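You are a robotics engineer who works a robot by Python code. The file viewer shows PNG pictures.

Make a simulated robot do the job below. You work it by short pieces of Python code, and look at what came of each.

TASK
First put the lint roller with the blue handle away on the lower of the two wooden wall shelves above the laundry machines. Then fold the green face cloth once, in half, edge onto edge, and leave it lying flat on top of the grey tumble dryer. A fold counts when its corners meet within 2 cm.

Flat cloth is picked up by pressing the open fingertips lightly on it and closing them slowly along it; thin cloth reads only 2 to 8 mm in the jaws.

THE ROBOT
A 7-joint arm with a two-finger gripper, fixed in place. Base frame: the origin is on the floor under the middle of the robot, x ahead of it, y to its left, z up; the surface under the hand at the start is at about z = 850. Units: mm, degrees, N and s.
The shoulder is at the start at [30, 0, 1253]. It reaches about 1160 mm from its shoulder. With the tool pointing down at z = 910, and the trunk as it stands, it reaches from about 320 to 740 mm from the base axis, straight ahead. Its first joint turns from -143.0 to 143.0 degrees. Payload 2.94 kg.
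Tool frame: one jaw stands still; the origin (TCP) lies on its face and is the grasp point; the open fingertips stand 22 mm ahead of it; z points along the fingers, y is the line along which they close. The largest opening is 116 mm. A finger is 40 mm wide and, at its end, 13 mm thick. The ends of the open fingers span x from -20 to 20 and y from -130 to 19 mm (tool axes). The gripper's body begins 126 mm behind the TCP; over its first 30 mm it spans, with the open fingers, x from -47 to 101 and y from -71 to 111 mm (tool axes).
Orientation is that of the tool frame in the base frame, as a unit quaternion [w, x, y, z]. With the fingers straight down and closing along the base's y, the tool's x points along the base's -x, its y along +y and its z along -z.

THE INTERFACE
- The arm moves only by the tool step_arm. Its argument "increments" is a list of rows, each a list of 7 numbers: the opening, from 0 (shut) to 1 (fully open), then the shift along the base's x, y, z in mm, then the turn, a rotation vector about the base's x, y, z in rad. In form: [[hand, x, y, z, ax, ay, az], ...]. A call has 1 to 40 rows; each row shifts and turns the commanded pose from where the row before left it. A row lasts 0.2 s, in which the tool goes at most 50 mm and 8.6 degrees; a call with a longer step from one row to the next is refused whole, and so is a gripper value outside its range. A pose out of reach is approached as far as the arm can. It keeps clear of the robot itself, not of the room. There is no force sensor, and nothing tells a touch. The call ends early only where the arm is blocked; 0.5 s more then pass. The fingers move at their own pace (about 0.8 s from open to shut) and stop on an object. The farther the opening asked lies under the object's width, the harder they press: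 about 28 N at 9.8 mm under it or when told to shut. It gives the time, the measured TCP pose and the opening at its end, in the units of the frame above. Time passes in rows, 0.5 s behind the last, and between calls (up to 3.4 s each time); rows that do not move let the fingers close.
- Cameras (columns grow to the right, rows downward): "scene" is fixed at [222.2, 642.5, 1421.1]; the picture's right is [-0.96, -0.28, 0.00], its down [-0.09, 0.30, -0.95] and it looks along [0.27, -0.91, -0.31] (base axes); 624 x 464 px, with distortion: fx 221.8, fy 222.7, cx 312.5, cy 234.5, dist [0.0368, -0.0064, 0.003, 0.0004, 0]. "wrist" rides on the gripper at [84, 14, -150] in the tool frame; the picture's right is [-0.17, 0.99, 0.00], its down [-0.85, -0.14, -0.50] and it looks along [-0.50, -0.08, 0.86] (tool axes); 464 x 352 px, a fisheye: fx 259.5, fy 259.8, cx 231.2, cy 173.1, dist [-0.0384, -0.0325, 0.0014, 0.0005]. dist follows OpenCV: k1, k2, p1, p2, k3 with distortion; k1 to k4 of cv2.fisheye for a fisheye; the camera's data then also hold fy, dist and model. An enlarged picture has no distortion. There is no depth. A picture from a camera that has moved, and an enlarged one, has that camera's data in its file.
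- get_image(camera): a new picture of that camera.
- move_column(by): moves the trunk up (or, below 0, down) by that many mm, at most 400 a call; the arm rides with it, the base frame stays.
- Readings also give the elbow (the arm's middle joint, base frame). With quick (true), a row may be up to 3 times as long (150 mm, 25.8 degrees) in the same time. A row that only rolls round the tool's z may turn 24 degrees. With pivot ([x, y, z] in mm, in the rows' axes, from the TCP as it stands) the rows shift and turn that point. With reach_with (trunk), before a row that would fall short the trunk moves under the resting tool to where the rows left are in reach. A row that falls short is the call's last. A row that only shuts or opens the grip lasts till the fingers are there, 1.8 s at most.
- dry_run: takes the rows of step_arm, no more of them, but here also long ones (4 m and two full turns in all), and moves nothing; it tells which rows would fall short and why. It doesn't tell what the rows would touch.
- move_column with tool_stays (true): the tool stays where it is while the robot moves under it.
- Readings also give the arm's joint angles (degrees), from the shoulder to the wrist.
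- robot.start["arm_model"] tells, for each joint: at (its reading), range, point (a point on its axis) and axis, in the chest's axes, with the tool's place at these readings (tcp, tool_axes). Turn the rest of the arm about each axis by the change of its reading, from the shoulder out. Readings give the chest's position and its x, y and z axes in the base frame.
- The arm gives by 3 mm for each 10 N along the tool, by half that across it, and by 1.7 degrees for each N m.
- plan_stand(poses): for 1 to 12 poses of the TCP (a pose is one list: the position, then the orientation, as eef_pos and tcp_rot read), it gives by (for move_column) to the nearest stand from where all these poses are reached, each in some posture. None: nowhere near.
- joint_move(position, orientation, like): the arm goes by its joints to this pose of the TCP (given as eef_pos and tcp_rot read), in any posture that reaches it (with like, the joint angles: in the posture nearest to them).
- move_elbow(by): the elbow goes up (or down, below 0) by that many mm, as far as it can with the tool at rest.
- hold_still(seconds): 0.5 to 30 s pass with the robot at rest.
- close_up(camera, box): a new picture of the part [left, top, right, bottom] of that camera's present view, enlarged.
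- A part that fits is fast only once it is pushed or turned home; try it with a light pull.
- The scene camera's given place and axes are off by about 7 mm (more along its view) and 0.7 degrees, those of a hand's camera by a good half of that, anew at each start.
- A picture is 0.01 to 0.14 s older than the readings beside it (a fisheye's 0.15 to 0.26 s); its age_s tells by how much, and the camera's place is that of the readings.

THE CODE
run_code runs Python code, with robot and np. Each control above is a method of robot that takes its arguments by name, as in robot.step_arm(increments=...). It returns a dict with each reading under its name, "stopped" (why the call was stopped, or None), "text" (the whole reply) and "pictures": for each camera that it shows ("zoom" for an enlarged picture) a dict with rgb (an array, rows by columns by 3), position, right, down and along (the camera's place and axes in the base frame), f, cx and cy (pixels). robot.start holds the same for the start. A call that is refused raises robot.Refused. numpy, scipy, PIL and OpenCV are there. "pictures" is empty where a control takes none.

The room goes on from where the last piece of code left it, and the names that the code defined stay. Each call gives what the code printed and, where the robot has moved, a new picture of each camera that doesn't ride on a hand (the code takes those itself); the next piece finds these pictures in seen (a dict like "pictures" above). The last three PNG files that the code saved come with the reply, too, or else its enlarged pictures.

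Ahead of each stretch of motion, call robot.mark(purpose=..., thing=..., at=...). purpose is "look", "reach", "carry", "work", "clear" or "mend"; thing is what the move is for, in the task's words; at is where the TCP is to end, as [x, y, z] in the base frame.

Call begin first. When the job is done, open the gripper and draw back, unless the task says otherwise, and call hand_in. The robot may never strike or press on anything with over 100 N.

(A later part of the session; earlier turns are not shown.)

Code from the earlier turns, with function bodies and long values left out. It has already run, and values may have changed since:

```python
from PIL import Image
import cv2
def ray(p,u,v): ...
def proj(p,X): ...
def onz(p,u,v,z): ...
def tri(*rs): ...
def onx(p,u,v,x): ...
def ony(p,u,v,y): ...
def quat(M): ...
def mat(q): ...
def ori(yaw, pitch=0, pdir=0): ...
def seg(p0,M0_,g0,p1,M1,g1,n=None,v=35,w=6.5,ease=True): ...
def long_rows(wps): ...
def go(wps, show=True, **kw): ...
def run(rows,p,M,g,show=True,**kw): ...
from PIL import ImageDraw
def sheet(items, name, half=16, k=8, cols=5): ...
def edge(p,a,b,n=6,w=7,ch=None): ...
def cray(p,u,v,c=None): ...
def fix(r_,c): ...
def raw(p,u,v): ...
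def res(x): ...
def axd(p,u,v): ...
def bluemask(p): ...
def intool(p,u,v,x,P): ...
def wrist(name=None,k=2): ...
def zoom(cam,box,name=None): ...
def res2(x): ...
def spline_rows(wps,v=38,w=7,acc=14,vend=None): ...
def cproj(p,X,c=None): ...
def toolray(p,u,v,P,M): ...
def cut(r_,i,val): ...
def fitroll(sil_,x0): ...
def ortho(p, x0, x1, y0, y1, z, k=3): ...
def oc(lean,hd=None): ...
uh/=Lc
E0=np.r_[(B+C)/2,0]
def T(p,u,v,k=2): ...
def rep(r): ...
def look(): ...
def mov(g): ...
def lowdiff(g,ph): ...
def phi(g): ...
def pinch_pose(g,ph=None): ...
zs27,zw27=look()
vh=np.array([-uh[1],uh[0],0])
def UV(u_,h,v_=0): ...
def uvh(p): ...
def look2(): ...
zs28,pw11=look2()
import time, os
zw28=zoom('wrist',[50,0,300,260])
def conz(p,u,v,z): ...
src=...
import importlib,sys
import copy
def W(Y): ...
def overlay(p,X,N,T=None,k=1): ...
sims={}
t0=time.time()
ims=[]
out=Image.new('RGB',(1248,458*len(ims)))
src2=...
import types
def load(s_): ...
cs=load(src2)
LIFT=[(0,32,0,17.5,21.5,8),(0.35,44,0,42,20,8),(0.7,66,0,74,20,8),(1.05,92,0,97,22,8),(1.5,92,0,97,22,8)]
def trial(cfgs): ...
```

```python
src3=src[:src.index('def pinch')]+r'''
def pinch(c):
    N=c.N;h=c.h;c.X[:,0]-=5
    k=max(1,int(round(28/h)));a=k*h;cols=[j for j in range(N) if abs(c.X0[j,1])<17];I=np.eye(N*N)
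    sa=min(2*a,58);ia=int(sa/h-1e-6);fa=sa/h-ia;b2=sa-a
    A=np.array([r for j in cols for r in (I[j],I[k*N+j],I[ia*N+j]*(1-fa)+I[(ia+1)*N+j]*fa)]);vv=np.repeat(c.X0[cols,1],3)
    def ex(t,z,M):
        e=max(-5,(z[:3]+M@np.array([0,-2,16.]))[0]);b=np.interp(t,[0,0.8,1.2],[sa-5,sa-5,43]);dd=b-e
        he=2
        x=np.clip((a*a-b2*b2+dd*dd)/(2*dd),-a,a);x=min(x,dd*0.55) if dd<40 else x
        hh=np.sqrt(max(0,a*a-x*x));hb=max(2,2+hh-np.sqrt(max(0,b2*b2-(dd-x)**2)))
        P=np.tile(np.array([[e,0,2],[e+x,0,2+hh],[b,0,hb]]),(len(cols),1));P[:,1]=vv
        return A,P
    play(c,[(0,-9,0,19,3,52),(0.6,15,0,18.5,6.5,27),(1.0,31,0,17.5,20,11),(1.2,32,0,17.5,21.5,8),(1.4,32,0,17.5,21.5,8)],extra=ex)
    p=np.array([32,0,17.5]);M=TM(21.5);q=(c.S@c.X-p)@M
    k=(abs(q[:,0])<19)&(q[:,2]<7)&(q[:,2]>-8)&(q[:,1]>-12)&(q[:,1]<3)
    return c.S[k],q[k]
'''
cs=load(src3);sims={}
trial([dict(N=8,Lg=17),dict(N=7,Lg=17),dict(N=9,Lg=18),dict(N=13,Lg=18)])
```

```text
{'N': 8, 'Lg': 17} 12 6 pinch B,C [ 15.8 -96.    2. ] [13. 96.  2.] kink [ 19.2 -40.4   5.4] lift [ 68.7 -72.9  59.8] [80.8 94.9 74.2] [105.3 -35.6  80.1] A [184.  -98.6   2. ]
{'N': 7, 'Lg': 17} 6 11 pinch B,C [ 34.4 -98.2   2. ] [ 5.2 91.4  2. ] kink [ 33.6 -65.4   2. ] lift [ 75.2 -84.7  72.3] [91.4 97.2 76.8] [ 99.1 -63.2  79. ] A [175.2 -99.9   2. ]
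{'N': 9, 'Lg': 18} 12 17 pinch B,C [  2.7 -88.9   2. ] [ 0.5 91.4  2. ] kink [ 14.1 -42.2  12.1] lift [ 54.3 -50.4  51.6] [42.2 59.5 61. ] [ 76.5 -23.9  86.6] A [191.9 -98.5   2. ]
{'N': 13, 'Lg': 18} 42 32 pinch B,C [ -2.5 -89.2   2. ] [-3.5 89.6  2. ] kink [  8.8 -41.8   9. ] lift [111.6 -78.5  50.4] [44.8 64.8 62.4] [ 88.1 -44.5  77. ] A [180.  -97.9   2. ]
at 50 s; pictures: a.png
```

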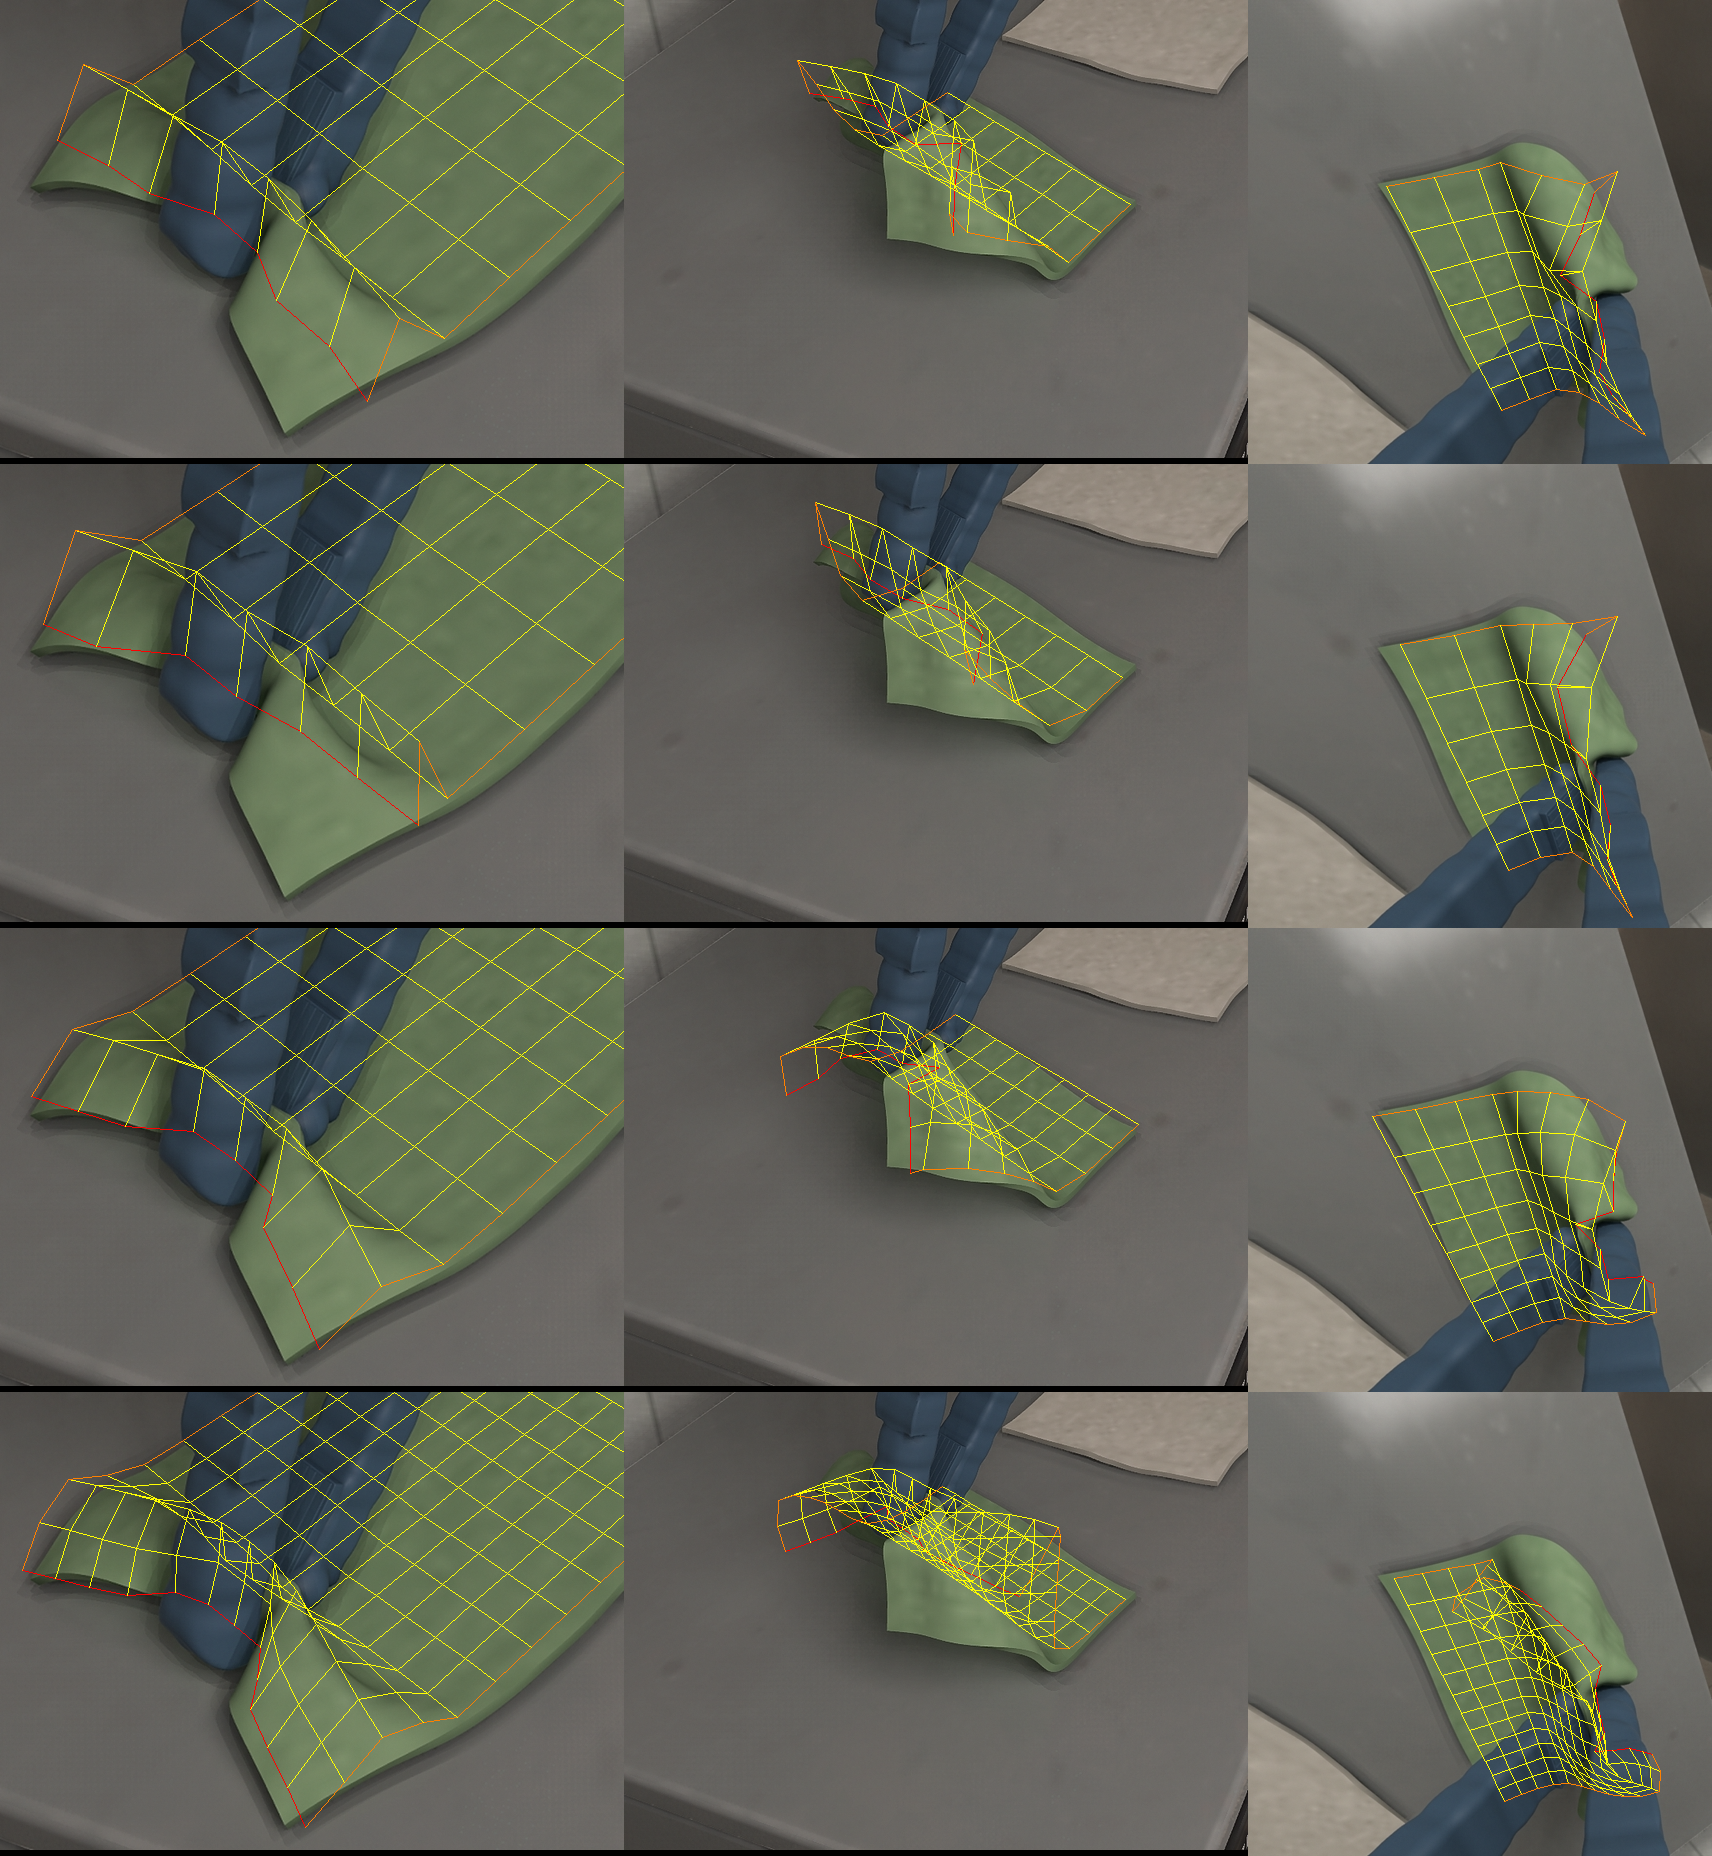

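```python
def draw(X,N,T,lab='',S=300,k=1.1,u0=-10):
    im=Image.new('RGB',(S,S+110),(90,90,90));d=ImageDraw.Draw(im)
    for t in T[np.argsort(X[T].mean(1)[:,2])]:
        n=np.cross(X[t[1]]-X[t[0]],X[t[2]]-X[t[0]]);n/=np.linalg.norm(n);sh=0.45+0.55*abs(n[2])
        col=(90,190,90) if n[2]>0 else (210,190,90)
        d.polygon([((q[0]-u0)*k,S/2-q[1]*k) for q in X[t]],fill=tuple(int(c*sh) for c in col),outline=(50,50,50))
    G=X.reshape(N,N,3)
    d.line([((q[0]-u0)*k,S/2-q[1]*k) for q in G[0]],fill=(255,0,0),width=2)
    for j,col in ((0,(255,128,0)),(N//2,(255,255,255)),(N-1,(0,200,255))): d.line([((q[0]-u0)*k,S+105-q[2]*k*0.6) for q in G[:,j]],fill=col)
    d.text((3,3),lab,fill=(255,255,255));return im
def grid(rows,name):
    w,h=rows[0][0].size;out=Image.new('RGB',((w+3)*max(map(len,rows)),(h+3)*len(rows)))
    for i,r_ in enumerate(rows):
        for j,im in enumerate(r_): out.paste(im,(j*(w+3),i*(h+3)))
    out.save(name)
def score(c):
    N=c.N;G=c.X.reshape(N,N,3);return 'B-A',(G[0,0]-G[-1,0])[:2].round(0).tolist(),'C-D',(G[0,-1]-G[-1,-1])[:2].round(0).tolist(),'hmax',round(c.X[:,2].max()),'A',G[-1,0,:2].round(0).tolist()
ens={}
for cfg in [dict(Lg=12),dict(Lg=15),dict(Lg=18),dict(Lg=21),dict(Lg=14,model='ang')]:
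    c=cs.Cloth(**cfg);hold=cs.pinch(c);cs.play(c,LIFT,hold);ens[str(cfg)]=(c,hold)
def runplan(plan,keys=None,name='a.png',u0=-10):
    rows=[]
    for key in keys or ens:
        c,hold=ens[key];c=copy.deepcopy(c);r_=[]
        for held,path in plan:
            cs.play(c,path,hold if held else None);r_.append(draw(c.X,c.N,c.T,key,u0=u0))
        print(key,*score(c));rows.append(r_)
    grid(rows,name)
S1=[(1,[(0,92,0,97,22,8),(0.5,130,0,80,35,8),(0.6,135,0,76,36,8)]),(1,[(0,135,0,76,36,8),(0.4,158,0,50,45,8),(0.8,165,0,30,50,8),(1.0,165,0,30,50,8)]),
    (0,[(0,165,0,30,50,8),(0.4,168,0,38,45,24),(0.5,168,0,38,45,24)]),(0,[(0,168,0,38,45,24),(0.8,235,0,42,40,26),(1.0,250,0,80,40,26),(1.5,250,0,80,40,26)])]
runplan(S1)
```

```text
{'Lg': 12} B-A [-54.0, 58.0] C-D [0.0, 1.0] hmax 28 A [193.0, -98.0]
{'Lg': 15} B-A [-38.0, 44.0] C-D [-34.0, 0.0] hmax 40 A [192.0, -99.0]
{'Lg': 18} B-A [-27.0, 30.0] C-D [-38.0, 2.0] hmax 39 A [192.0, -99.0]
{'Lg': 21} B-A [-49.0, 0.0] C-D [-49.0, 0.0] hmax 10 A [192.0, -99.0]
{'Lg': 14, 'model': 'ang'} B-A [1.0, 0.0] C-D [0.0, 1.0] hmax 10 A [193.0, -98.0]
at 50 s; pictures: none, as the robot has not moved
```

View /workdir/runs/start0/a.png

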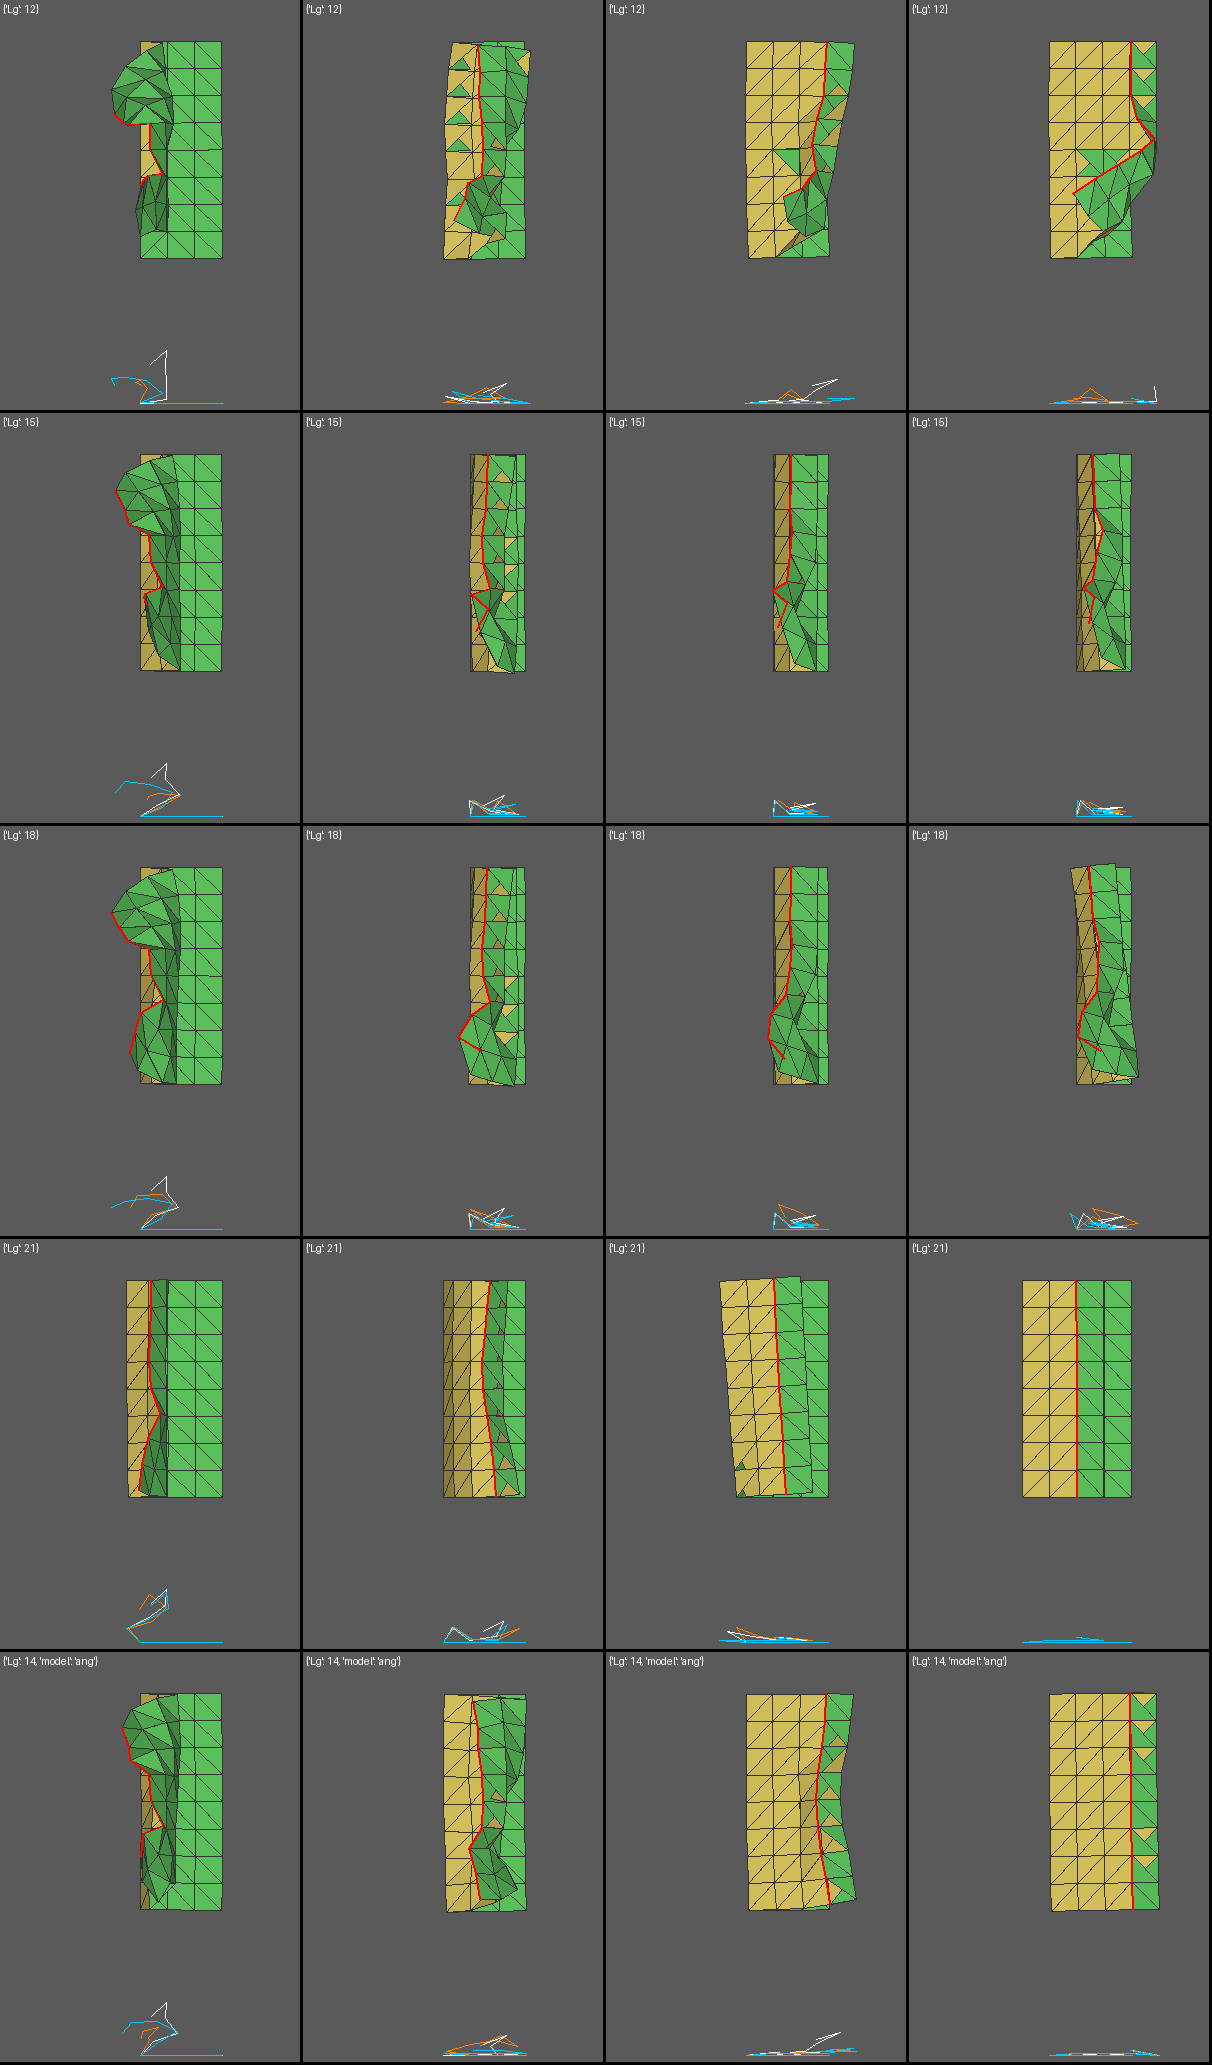

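```python
src4=src3.replace("model='quad',muf=1.2):","model='quad',muf=1.2,sh=1.,skew=0):").replace("s.ks=s.m*4e5","s.ks=s.m*4e5*np.where(s.l0>1.2*h,sh,1);s.kd=s.m*120*np.where(s.l0>1.2*h,sh**.5,1);s.skew=skew").replace("s.m*120*((s.D@V)*d)","s.kd*((s.D@V)*d)")
cs=load(src4)
def gmask(p):
    a=p['rgb'].astype(int);return (a[...,1]-a[...,0]>12)&(a[...,1]-a[...,2]>18)
def fmask(p):
    a=p['rgb'].astype(int);return cv2.dilate((a[...,2]-a[...,0]>14).astype(np.uint8),np.ones((5,5)))>0
def iou(p,X,T):
    uv=cproj(p,W(X));m=np.zeros(p['rgb'].shape[:2],np.uint8)
    for t in T: cv2.fillConvexPoly(m,np.round(uv[t]).astype(np.int32),1)
    g_=gmask(p);ok=~fmask(p);return ((m>0)^g_)[ok].sum()/g_.sum()
def fitscore(cfg):
    c=cs.Cloth(**cfg);N=c.N;hold=cs.pinch(c);X1=c.X.copy();cs.play(c,LIFT,hold)
    e1=[np.linalg.norm(X1[0]-[-5.6,-84.7,2]),np.linalg.norm(X1[N-1]-[-4.6,80.5,2])]
    uv=cproj(zs28,W(c.X[[0,N-1]]));e2=np.linalg.norm(uv-np.array([[527,476],[382,197]])/2,axis=1)*0.8
    print(cfg,np.round(e1),np.round(e2),np.round([iou(zs27,X1,c.T),iou(zs28,c.X,c.T),iou(zw28,c.X,c.T)],2).tolist(),c.X[0],c.X[N-1],flush=True)
    sims[str(cfg)]=(c,hold,X1)
t0=time.time()
for sh in (0.1,0.01,0.002):
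    for Lg in (15,20):
        for diag in (0,1):
            fitscore(dict(N=9,Lg=Lg,sh=sh,diag=diag))
print(time.time()-t0)
```

```text
{'N': 9, 'Lg': 15, 'sh': 0.1, 'diag': 0} [6. 9.] [10. 65.] [0.17, 0.23, 0.28] [ 48.4 -38.9  47. ] [54.9 47.4 47.1]
{'N': 9, 'Lg': 15, 'sh': 0.1, 'diag': 1} [ 6. 10.] [20. 75.] [0.19, 0.27, 0.31] [ 54.9 -47.4  47.1] [48.4 38.9 47. ]
{'N': 9, 'Lg': 20, 'sh': 0.1, 'diag': 0} [ 7. 12.] [36. 61.] [0.17, 0.36, 0.34] [ 49.3 -81.   73.6] [51.8 55.4 49.8]
{'N': 9, 'Lg': 20, 'sh': 0.1, 'diag': 1} [ 9. 10.] [24. 41.] [0.19, 0.32, 0.29] [ 51.8 -55.4  49.8] [49.3 81.  73.6]
{'N': 9, 'Lg': 15, 'sh': 0.01, 'diag': 0} [5. 8.] [17. 96.] [0.16, 0.28, 0.28] [ 51.9 -34.2  34.8] [68.6 21.5 28.9]
{'N': 9, 'Lg': 15, 'sh': 0.01, 'diag': 1} [4. 9.] [16. 88.] [0.18, 0.33, 0.33] [ 68.6 -21.5  28.9] [51.9 34.2 34.8]
{'N': 9, 'Lg': 20, 'sh': 0.01, 'diag': 0} [5. 9.] [70. 86.] [0.17, 0.39, 0.31] [ 68.6 -89.5  54.6] [57.3 37.3 30.9]
{'N': 9, 'Lg': 20, 'sh': 0.01, 'diag': 1} [5. 9.] [22. 29.] [0.18, 0.34, 0.27] [ 57.3 -37.3  30.9] [68.6 89.5 54.6]
{'N': 9, 'Lg': 15, 'sh': 0.002, 'diag': 0} [4. 7.] [ 35. 110.] [0.16, 0.31, 0.36] [ 61.5 -36.1  15.4] [85.8 17.6 15. ]
{'N': 9, 'Lg': 15, 'sh': 0.002, 'diag': 1} [3. 7.] [ 34. 100.] [0.17, 0.34, 0.42] [ 85.8 -17.6  15. ] [61.5 36.1 15.4]
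{'N': 9, 'Lg': 20, 'sh': 0.002, 'diag': 0} [4. 8.] [ 58. 103.] [0.16, 0.38, 0.36] [ 60.1 -69.5  29.5] [76.5 25.1 16.1]
{'N': 9, 'Lg': 20, 'sh': 0.002, 'diag': 1} [4. 8.] [30. 67.] [0.17, 0.39, 0.36] [ 76.5 -25.1  16.1] [60.1 69.5 29.5]
77.6096203327179
at 50 s; pictures: none, as the robot has not moved
```

```python
ens={}
for cfg in [dict(Lg=20,sh=.01),dict(Lg=17,sh=.05),dict(Lg=23,sh=.005),dict(Lg=17,sh=.02,model='ang'),dict(N=13,Lg=17,sh=.02)]:
    fitscore(cfg);ens[str(cfg)]=sims[str(cfg)][:2]
runplan(S1,name='a.png')
```

```text
{'Lg': 20, 'sh': 0.01} [5. 9.] [22. 29.] [0.18, 0.34, 0.27] [ 57.3 -37.3  30.9] [68.6 89.5 54.6]
{'Lg': 17, 'sh': 0.05} [ 7. 10.] [17. 73.] [0.19, 0.26, 0.29] [ 53.8 -43.2  43.3] [43.2 45.1 50.3]
{'Lg': 23, 'sh': 0.005} [5. 9.] [27. 52.] [0.17, 0.37, 0.29] [ 57.4 -38.8  27. ] [54.9 81.4 46.9]
{'Lg': 17, 'sh': 0.02, 'model': 'ang'} [5. 9.] [19. 71.] [0.18, 0.3, 0.28] [ 59.  -35.7  34.2] [42.9 52.7 49.7]
{'N': 13, 'Lg': 17, 'sh': 0.02} [ 5. 10.] [84. 81.] [0.18, 0.44, 0.48] [ 99.9 -63.8  28.5] [52.8 48.9 31.7]
{'Lg': 20, 'sh': 0.01} B-A [-49.0, -1.0] C-D [-49.0, -1.0] hmax 10 A [192.0, -98.0]
{'Lg': 17, 'sh': 0.05} B-A [-17.0, 1.0] C-D [-22.0, 1.0] hmax 24 A [192.0, -99.0]
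{'Lg': 23, 'sh': 0.005} B-A [-49.0, -0.0] C-D [-49.0, -0.0] hmax 10 A [192.0, -99.0]
{'Lg': 17, 'sh': 0.02, 'model': 'ang'} B-A [-4.0, 12.0] C-D [-49.0, 7.0] hmax 26 A [192.0, -98.0]
{'N': 13, 'Lg': 17, 'sh': 0.02} B-A [-33.0, -0.0] C-D [-33.0, 2.0] hmax 10 A [192.0, -97.0]
at 50 s; pictures: none, as the robot has not moved
```

```python
S2=[(1,[(0,92,0,97,22,8),(0.6,75,0,160,15,8),(1.0,60,0,195,10,8),(1.4,60,0,195,10,8)]),
    (1,[(0,60,0,195,10,8),(0.5,95,0,160,10,8),(1.0,150,0,110,10,8),(1.3,170,0,85,10,8),(1.5,170,0,85,10,8)]),
    (1,[(0,170,0,85,10,8),(0.5,125,0,85,10,8),(0.9,85,0,70,10,8),(1.1,85,0,70,10,8)]),
    (1,[(0,85,0,70,10,8),(0.6,95,0,23,15,8),(0.8,95,0,23,15,8)]),
    (0,[(0,95,0,23,15,8),(0.6,65,0,24,5,40),(1.0,65,0,80,5,40),(1.3,65,0,80,5,40)])]
runplan(S2,name='b.png')
```

```text
{'Lg': 20, 'sh': 0.01} B-A [-41.0, 15.0] C-D [-6.0, 21.0] hmax 26 A [94.0, -76.0]
{'Lg': 17, 'sh': 0.05} B-A [-24.0, -31.0] C-D [-38.0, 46.0] hmax 33 A [90.0, -56.0]
{'Lg': 23, 'sh': 0.005} B-A [-58.0, 13.0] C-D [-31.0, 33.0] hmax 20 A [131.0, -87.0]
{'Lg': 17, 'sh': 0.02, 'model': 'ang'} B-A [2.0, -4.0] C-D [-33.0, 35.0] hmax 37 A [66.0, -43.0]
{'N': 13, 'Lg': 17, 'sh': 0.02} B-A [-33.0, 28.0] C-D [-25.0, -16.0] hmax 37 A [111.0, -80.0]
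at 50 s; pictures: none, as the robot has not moved
```

View /workdir/runs/start0/a.png

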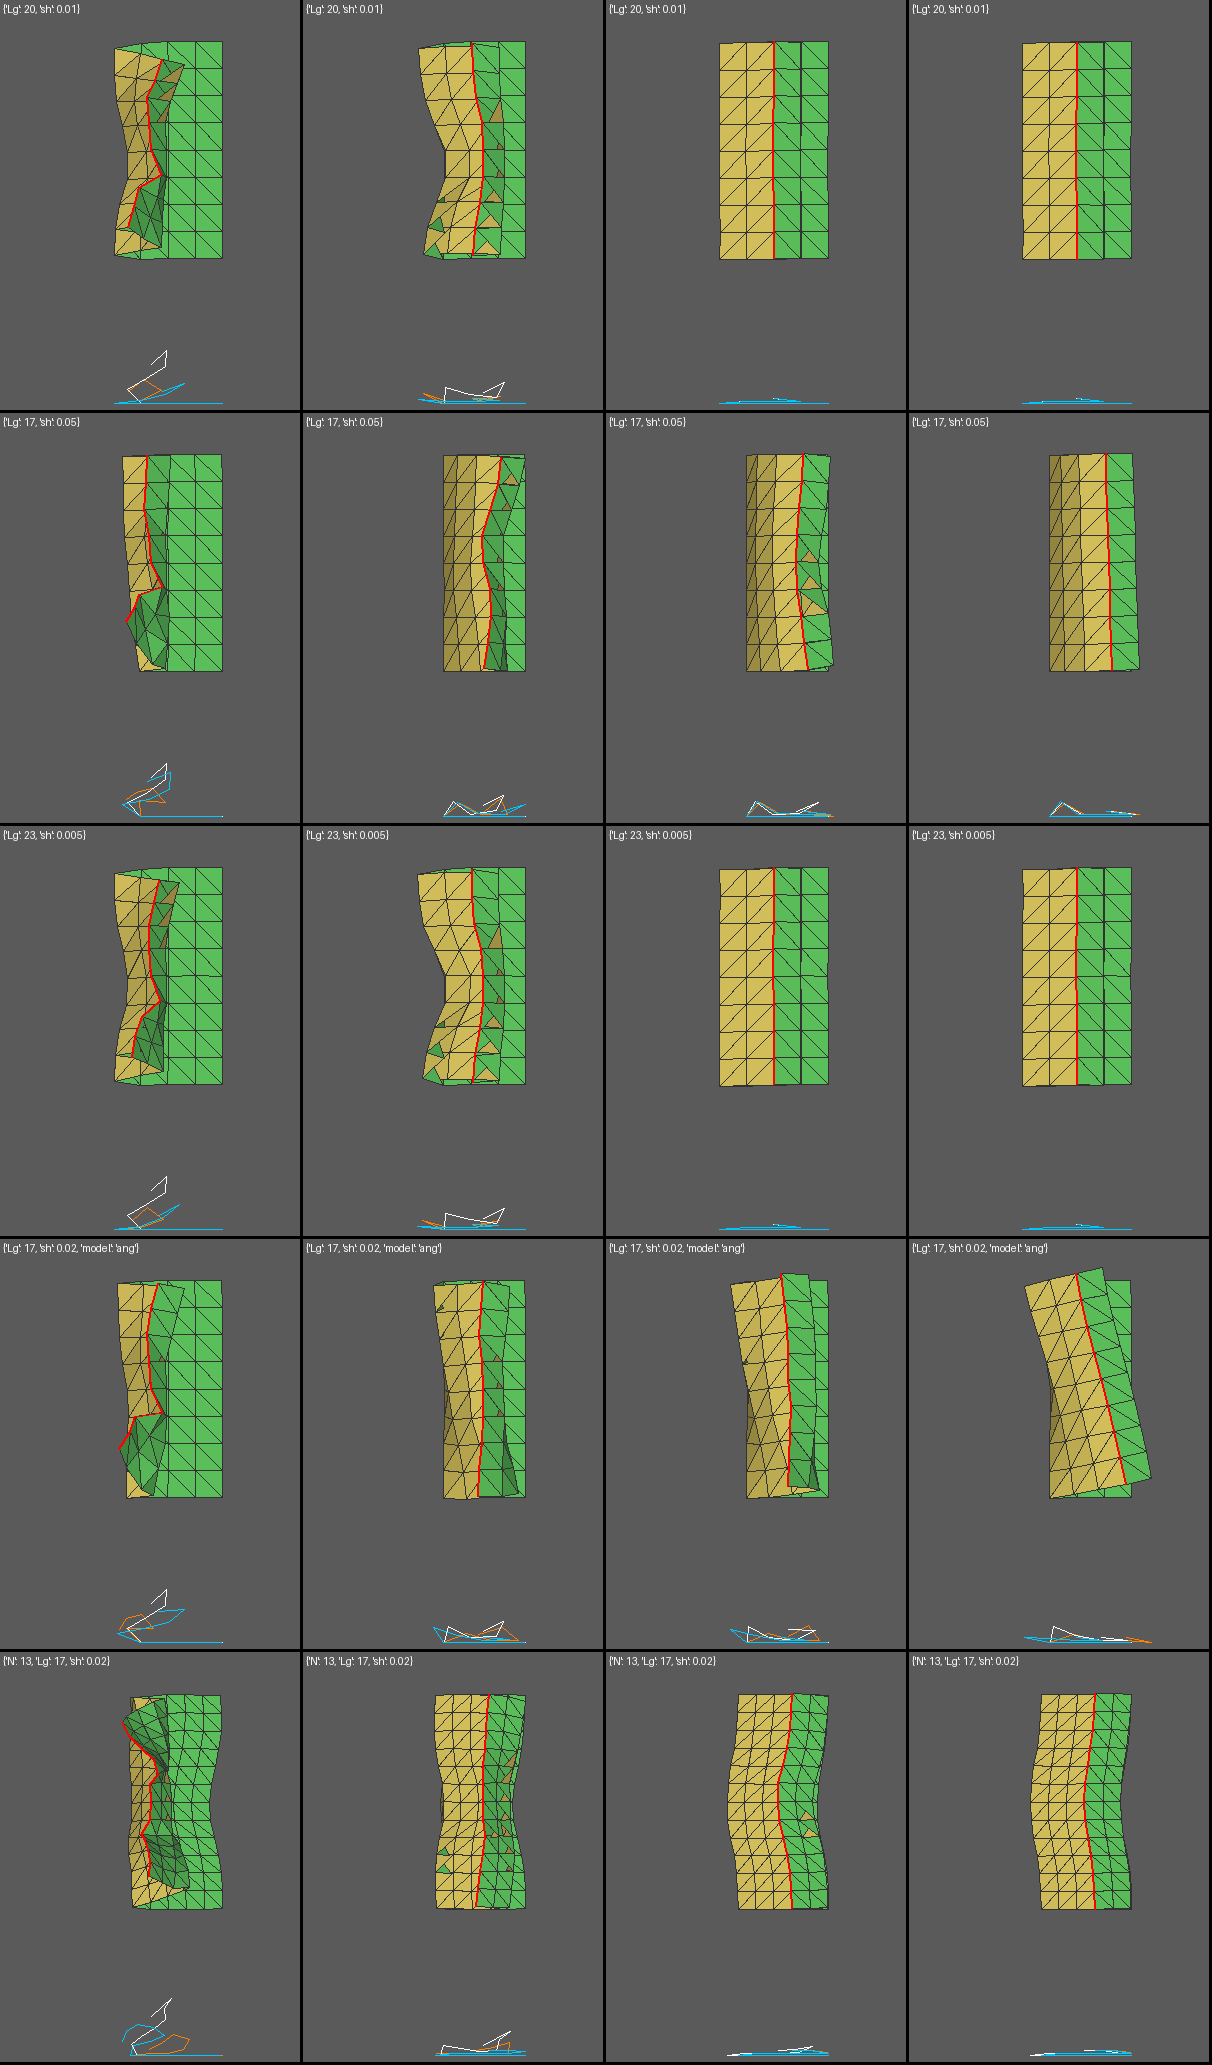

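View /workdir/runs/start0/b.png

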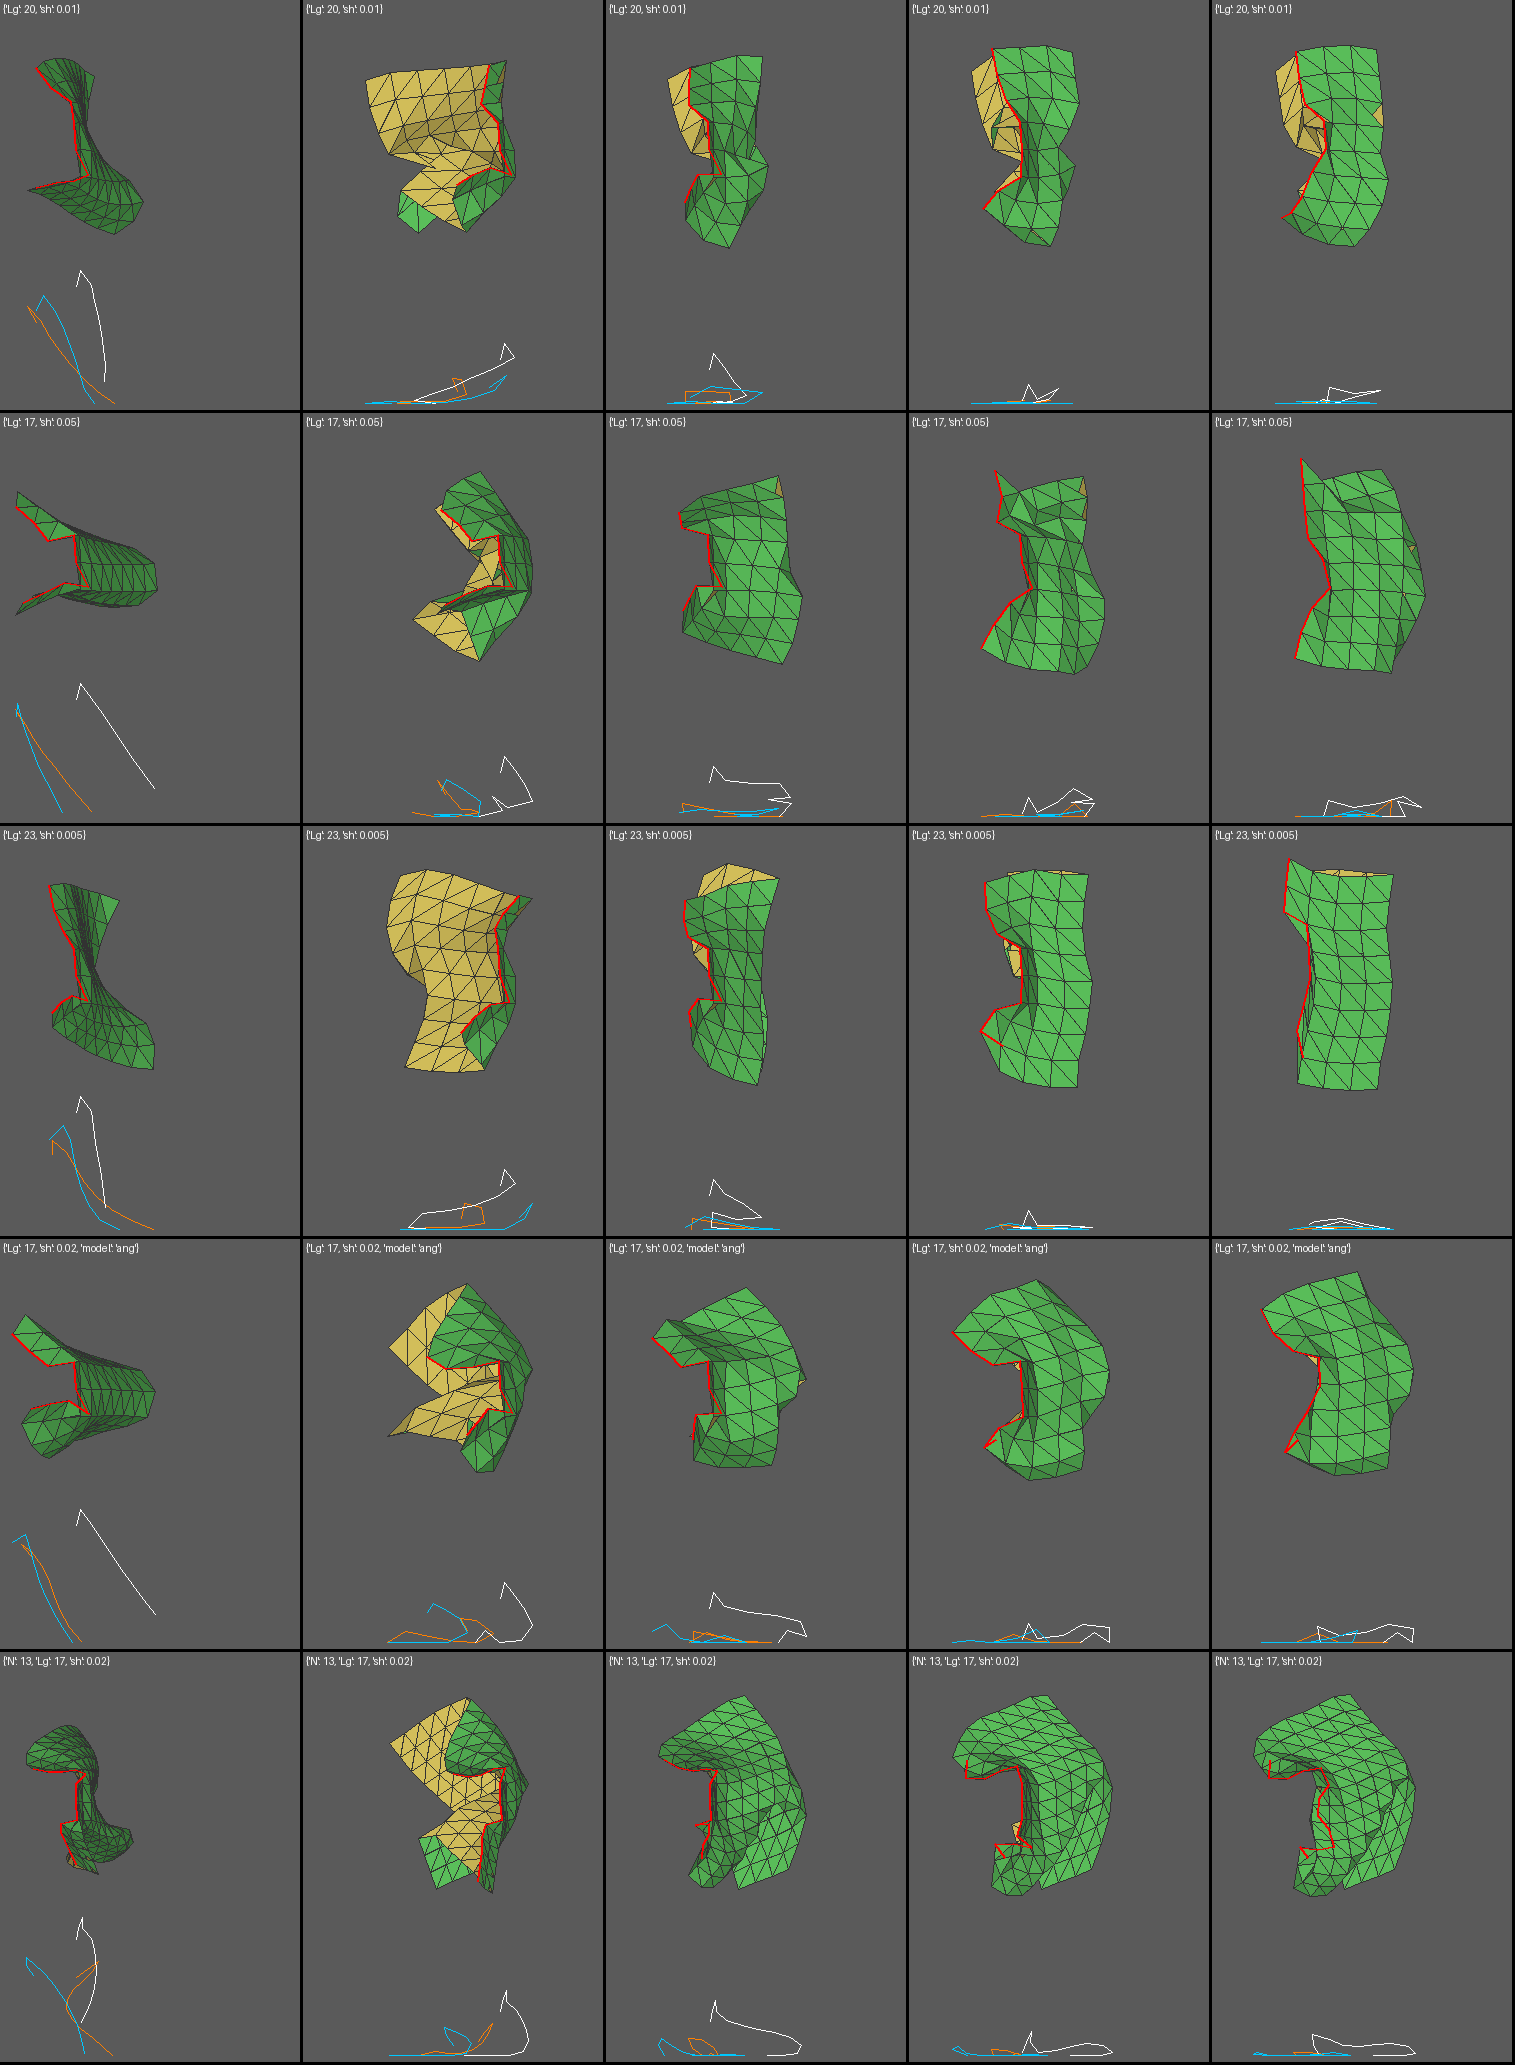

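```python
def tcp_for_lip(lip,lean,g):
    q=cs.TM(lean)@np.array([0,-6.5-g,-124+np.sqrt(129.2**2-(46.5-g)**2)]);return lip[0]-q[0],0,lip[1]-q[2]
def lip_of(u_,h,lean,g):
    q=cs.TM(lean)@np.array([0,-6.5-g,-124+np.sqrt(129.2**2-(46.5-g)**2)]);return u_+q[0],h+q[2]
def plan_steep(u1,h1,l1,g1=55,l2=None,end=(225,20)):
    l2=l1 if l2 is None else l2
    lip=lip_of(u1,h1,l1,8)
    return [(1,[(0,92,0,97,22,8),(0.4,102,0,76,22,8),(0.9,u1,0,h1,l1,8),(1.1,u1,0,h1,l1,8)]),
     (0,[(0,u1,0,h1,l1,8),(0.5,*tcp_for_lip(lip,l1,g1),l1,g1),(0.9,*tcp_for_lip(lip,l1,g1),l1,g1)]),
     (0,[(0,*tcp_for_lip(lip,l1,g1),l1,g1),(0.5,*tcp_for_lip((lip[0]+32,lip[1]-18),l2,g1),l2,g1)]),
     (0,[(0,*tcp_for_lip((lip[0]+32,lip[1]-18),l2,g1),l2,g1),(0.4,*tcp_for_lip(end,l2,g1),l2,g1),(0.7,*tcp_for_lip(end,l2,g1),l2,g1)])]
runplan(plan_steep(135,62,30,l2=40),name='a.png')
Image.open('a.png').save('a1.png')
runplan(plan_steep(152,48,42),name='b.png')
```

```text
{'Lg': 20, 'sh': 0.01} B-A [-49.0, -2.0] C-D [-49.0, -2.0] hmax 10 A [192.0, -98.0]
{'Lg': 17, 'sh': 0.05} B-A [-91.0, 33.0] C-D [-49.0, 2.0] hmax 30 A [192.0, -99.0]
{'Lg': 23, 'sh': 0.005} B-A [-49.0, 3.0] C-D [-49.0, 3.0] hmax 10 A [192.0, -99.0]
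{'Lg': 17, 'sh': 0.02, 'model': 'ang'} B-A [-0.0, 0.0] C-D [-1.0, 0.0] hmax 6 A [192.0, -98.0]
{'N': 13, 'Lg': 17, 'sh': 0.02} B-A [-96.0, 14.0] C-D [-64.0, 12.0] hmax 21 A [192.0, -97.0]
{'Lg': 20, 'sh': 0.01} B-A [-49.0, -1.0] C-D [-49.0, -1.0] hmax 10 A [192.0, -98.0]
{'Lg': 17, 'sh': 0.05} B-A [-49.0, 0.0] C-D [-49.0, 0.0] hmax 10 A [193.0, -98.0]
{'Lg': 23, 'sh': 0.005} B-A [-49.0, -2.0] C-D [-49.0, -2.0] hmax 10 A [192.0, -99.0]
{'Lg': 17, 'sh': 0.02, 'model': 'ang'} B-A [-49.0, 0.0] C-D [-49.0, 0.0] hmax 10 A [192.0, -98.0]
{'N': 13, 'Lg': 17, 'sh': 0.02} B-A [-66.0, 4.0] C-D [-65.0, 6.0] hmax 10 A [192.0, -97.0]
at 50 s; pictures: none, as the robot has not moved
```

View /workdir/runs/start0/a1.png

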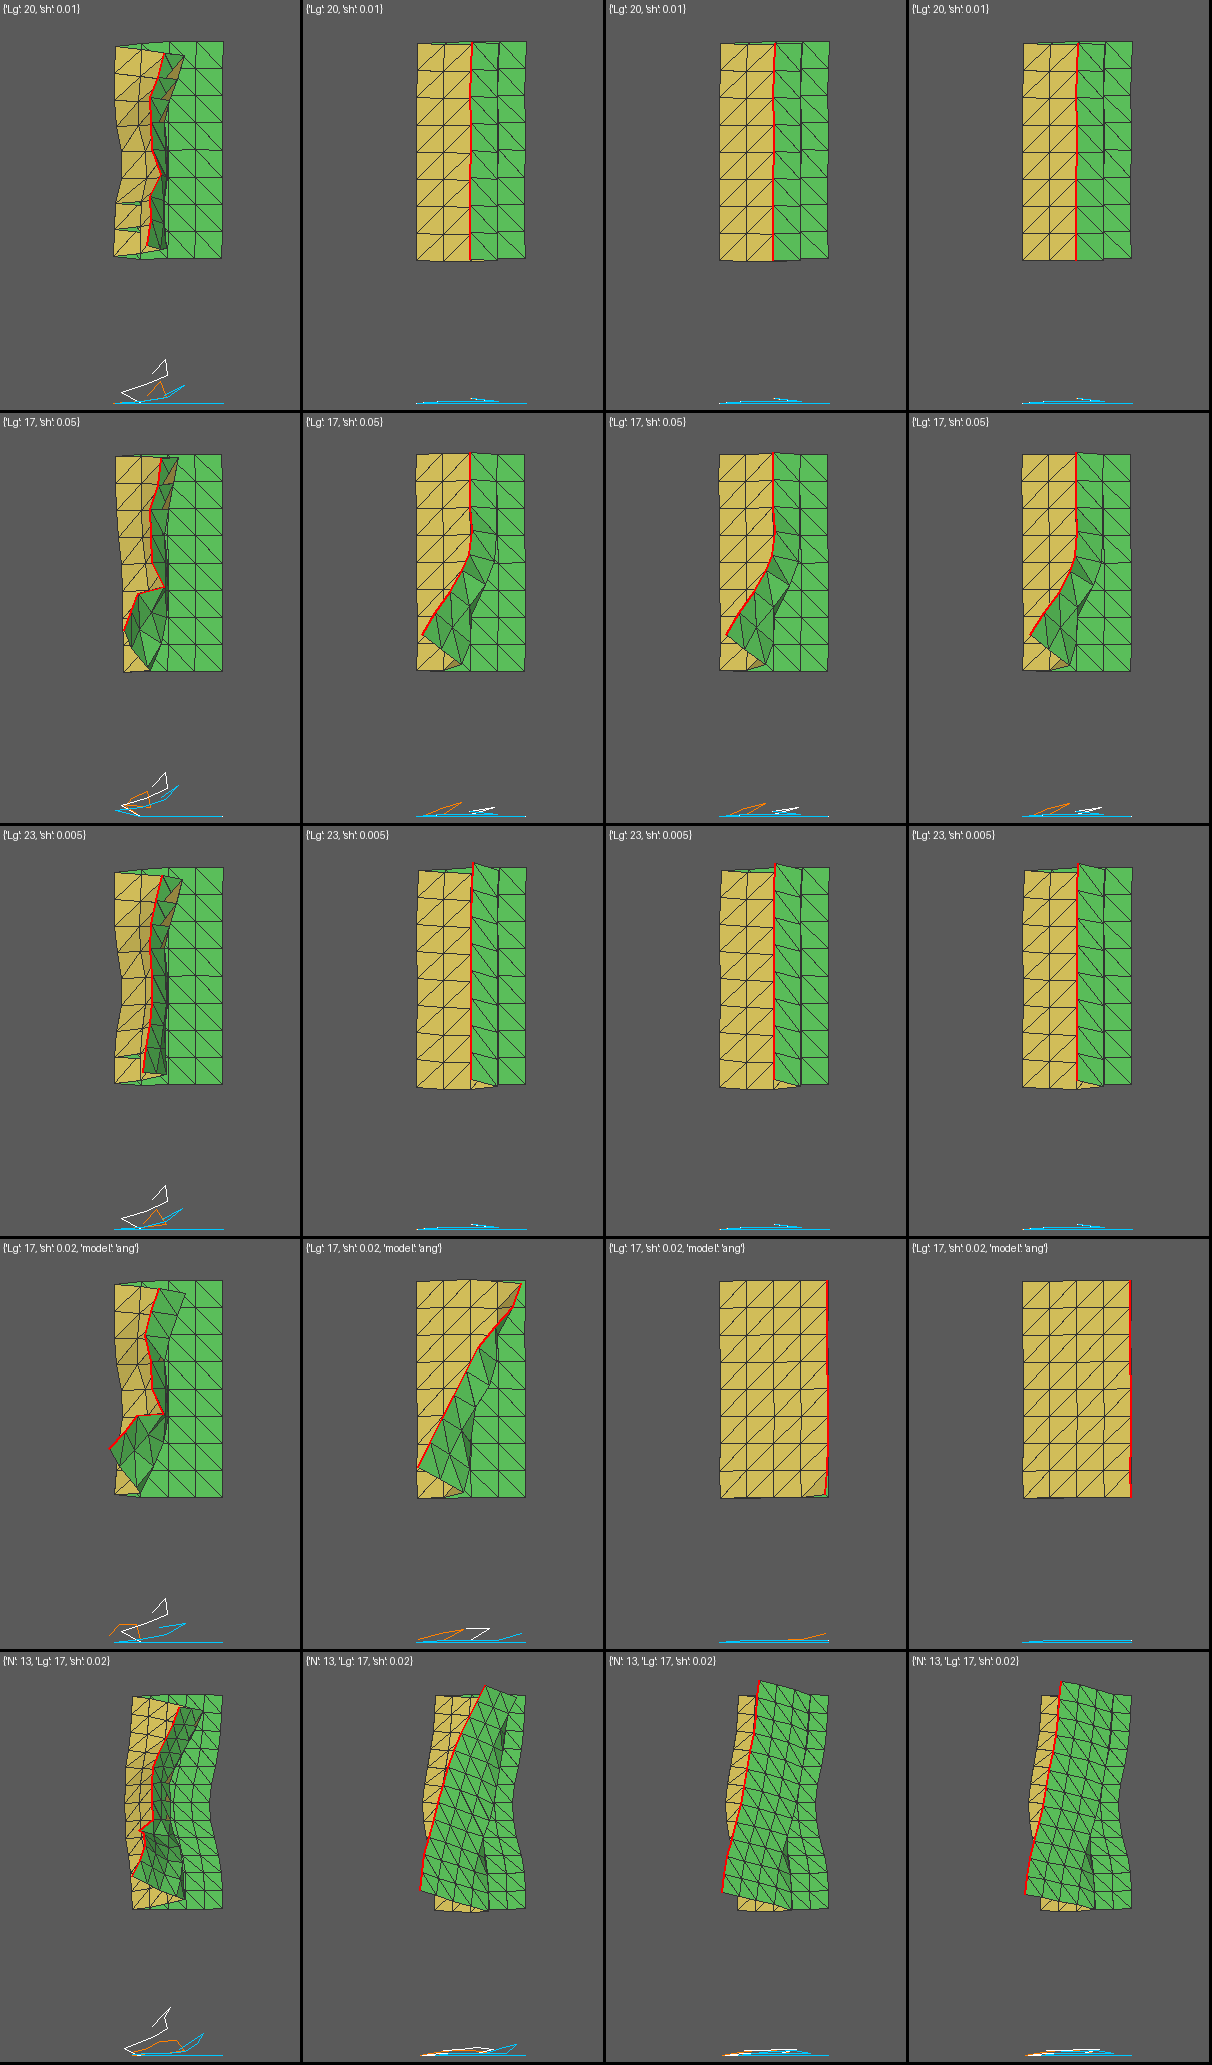

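```python
robot.mark(purpose='work',thing='green face cloth',at=list(UV(158,35)))
rows,*end=spline_rows([(UV(116,82),oc(29),0),(UV(140,62),oc(38),0)],v=12,w=4,acc=5)
last=run(rows,*end,show=False);rep(last);print(len(rows),last['joint angles'])
zs29,pw12=look2()
zw29=zoom('wrist',[50,0,300,260]);Image.fromarray(np.clip(zw29['rgb']*1.4,0,255).astype(np.uint8)).resize((928,928),Image.LANCZOS).save('c.png')
```

```text
cmd [623.8 155.8 917. ] pos [623.1, 156.0, 917.7] err [-0.7  0.2  0.7] rot tool [-0.05, -0.4, 0.04] gap 4.9 None
7 [-31.8, 21.7, 32.8, 17.3, 21.6, 14.2, -30.0]
at 52 s; pictures: scene, a.png, b.png, c.png
```

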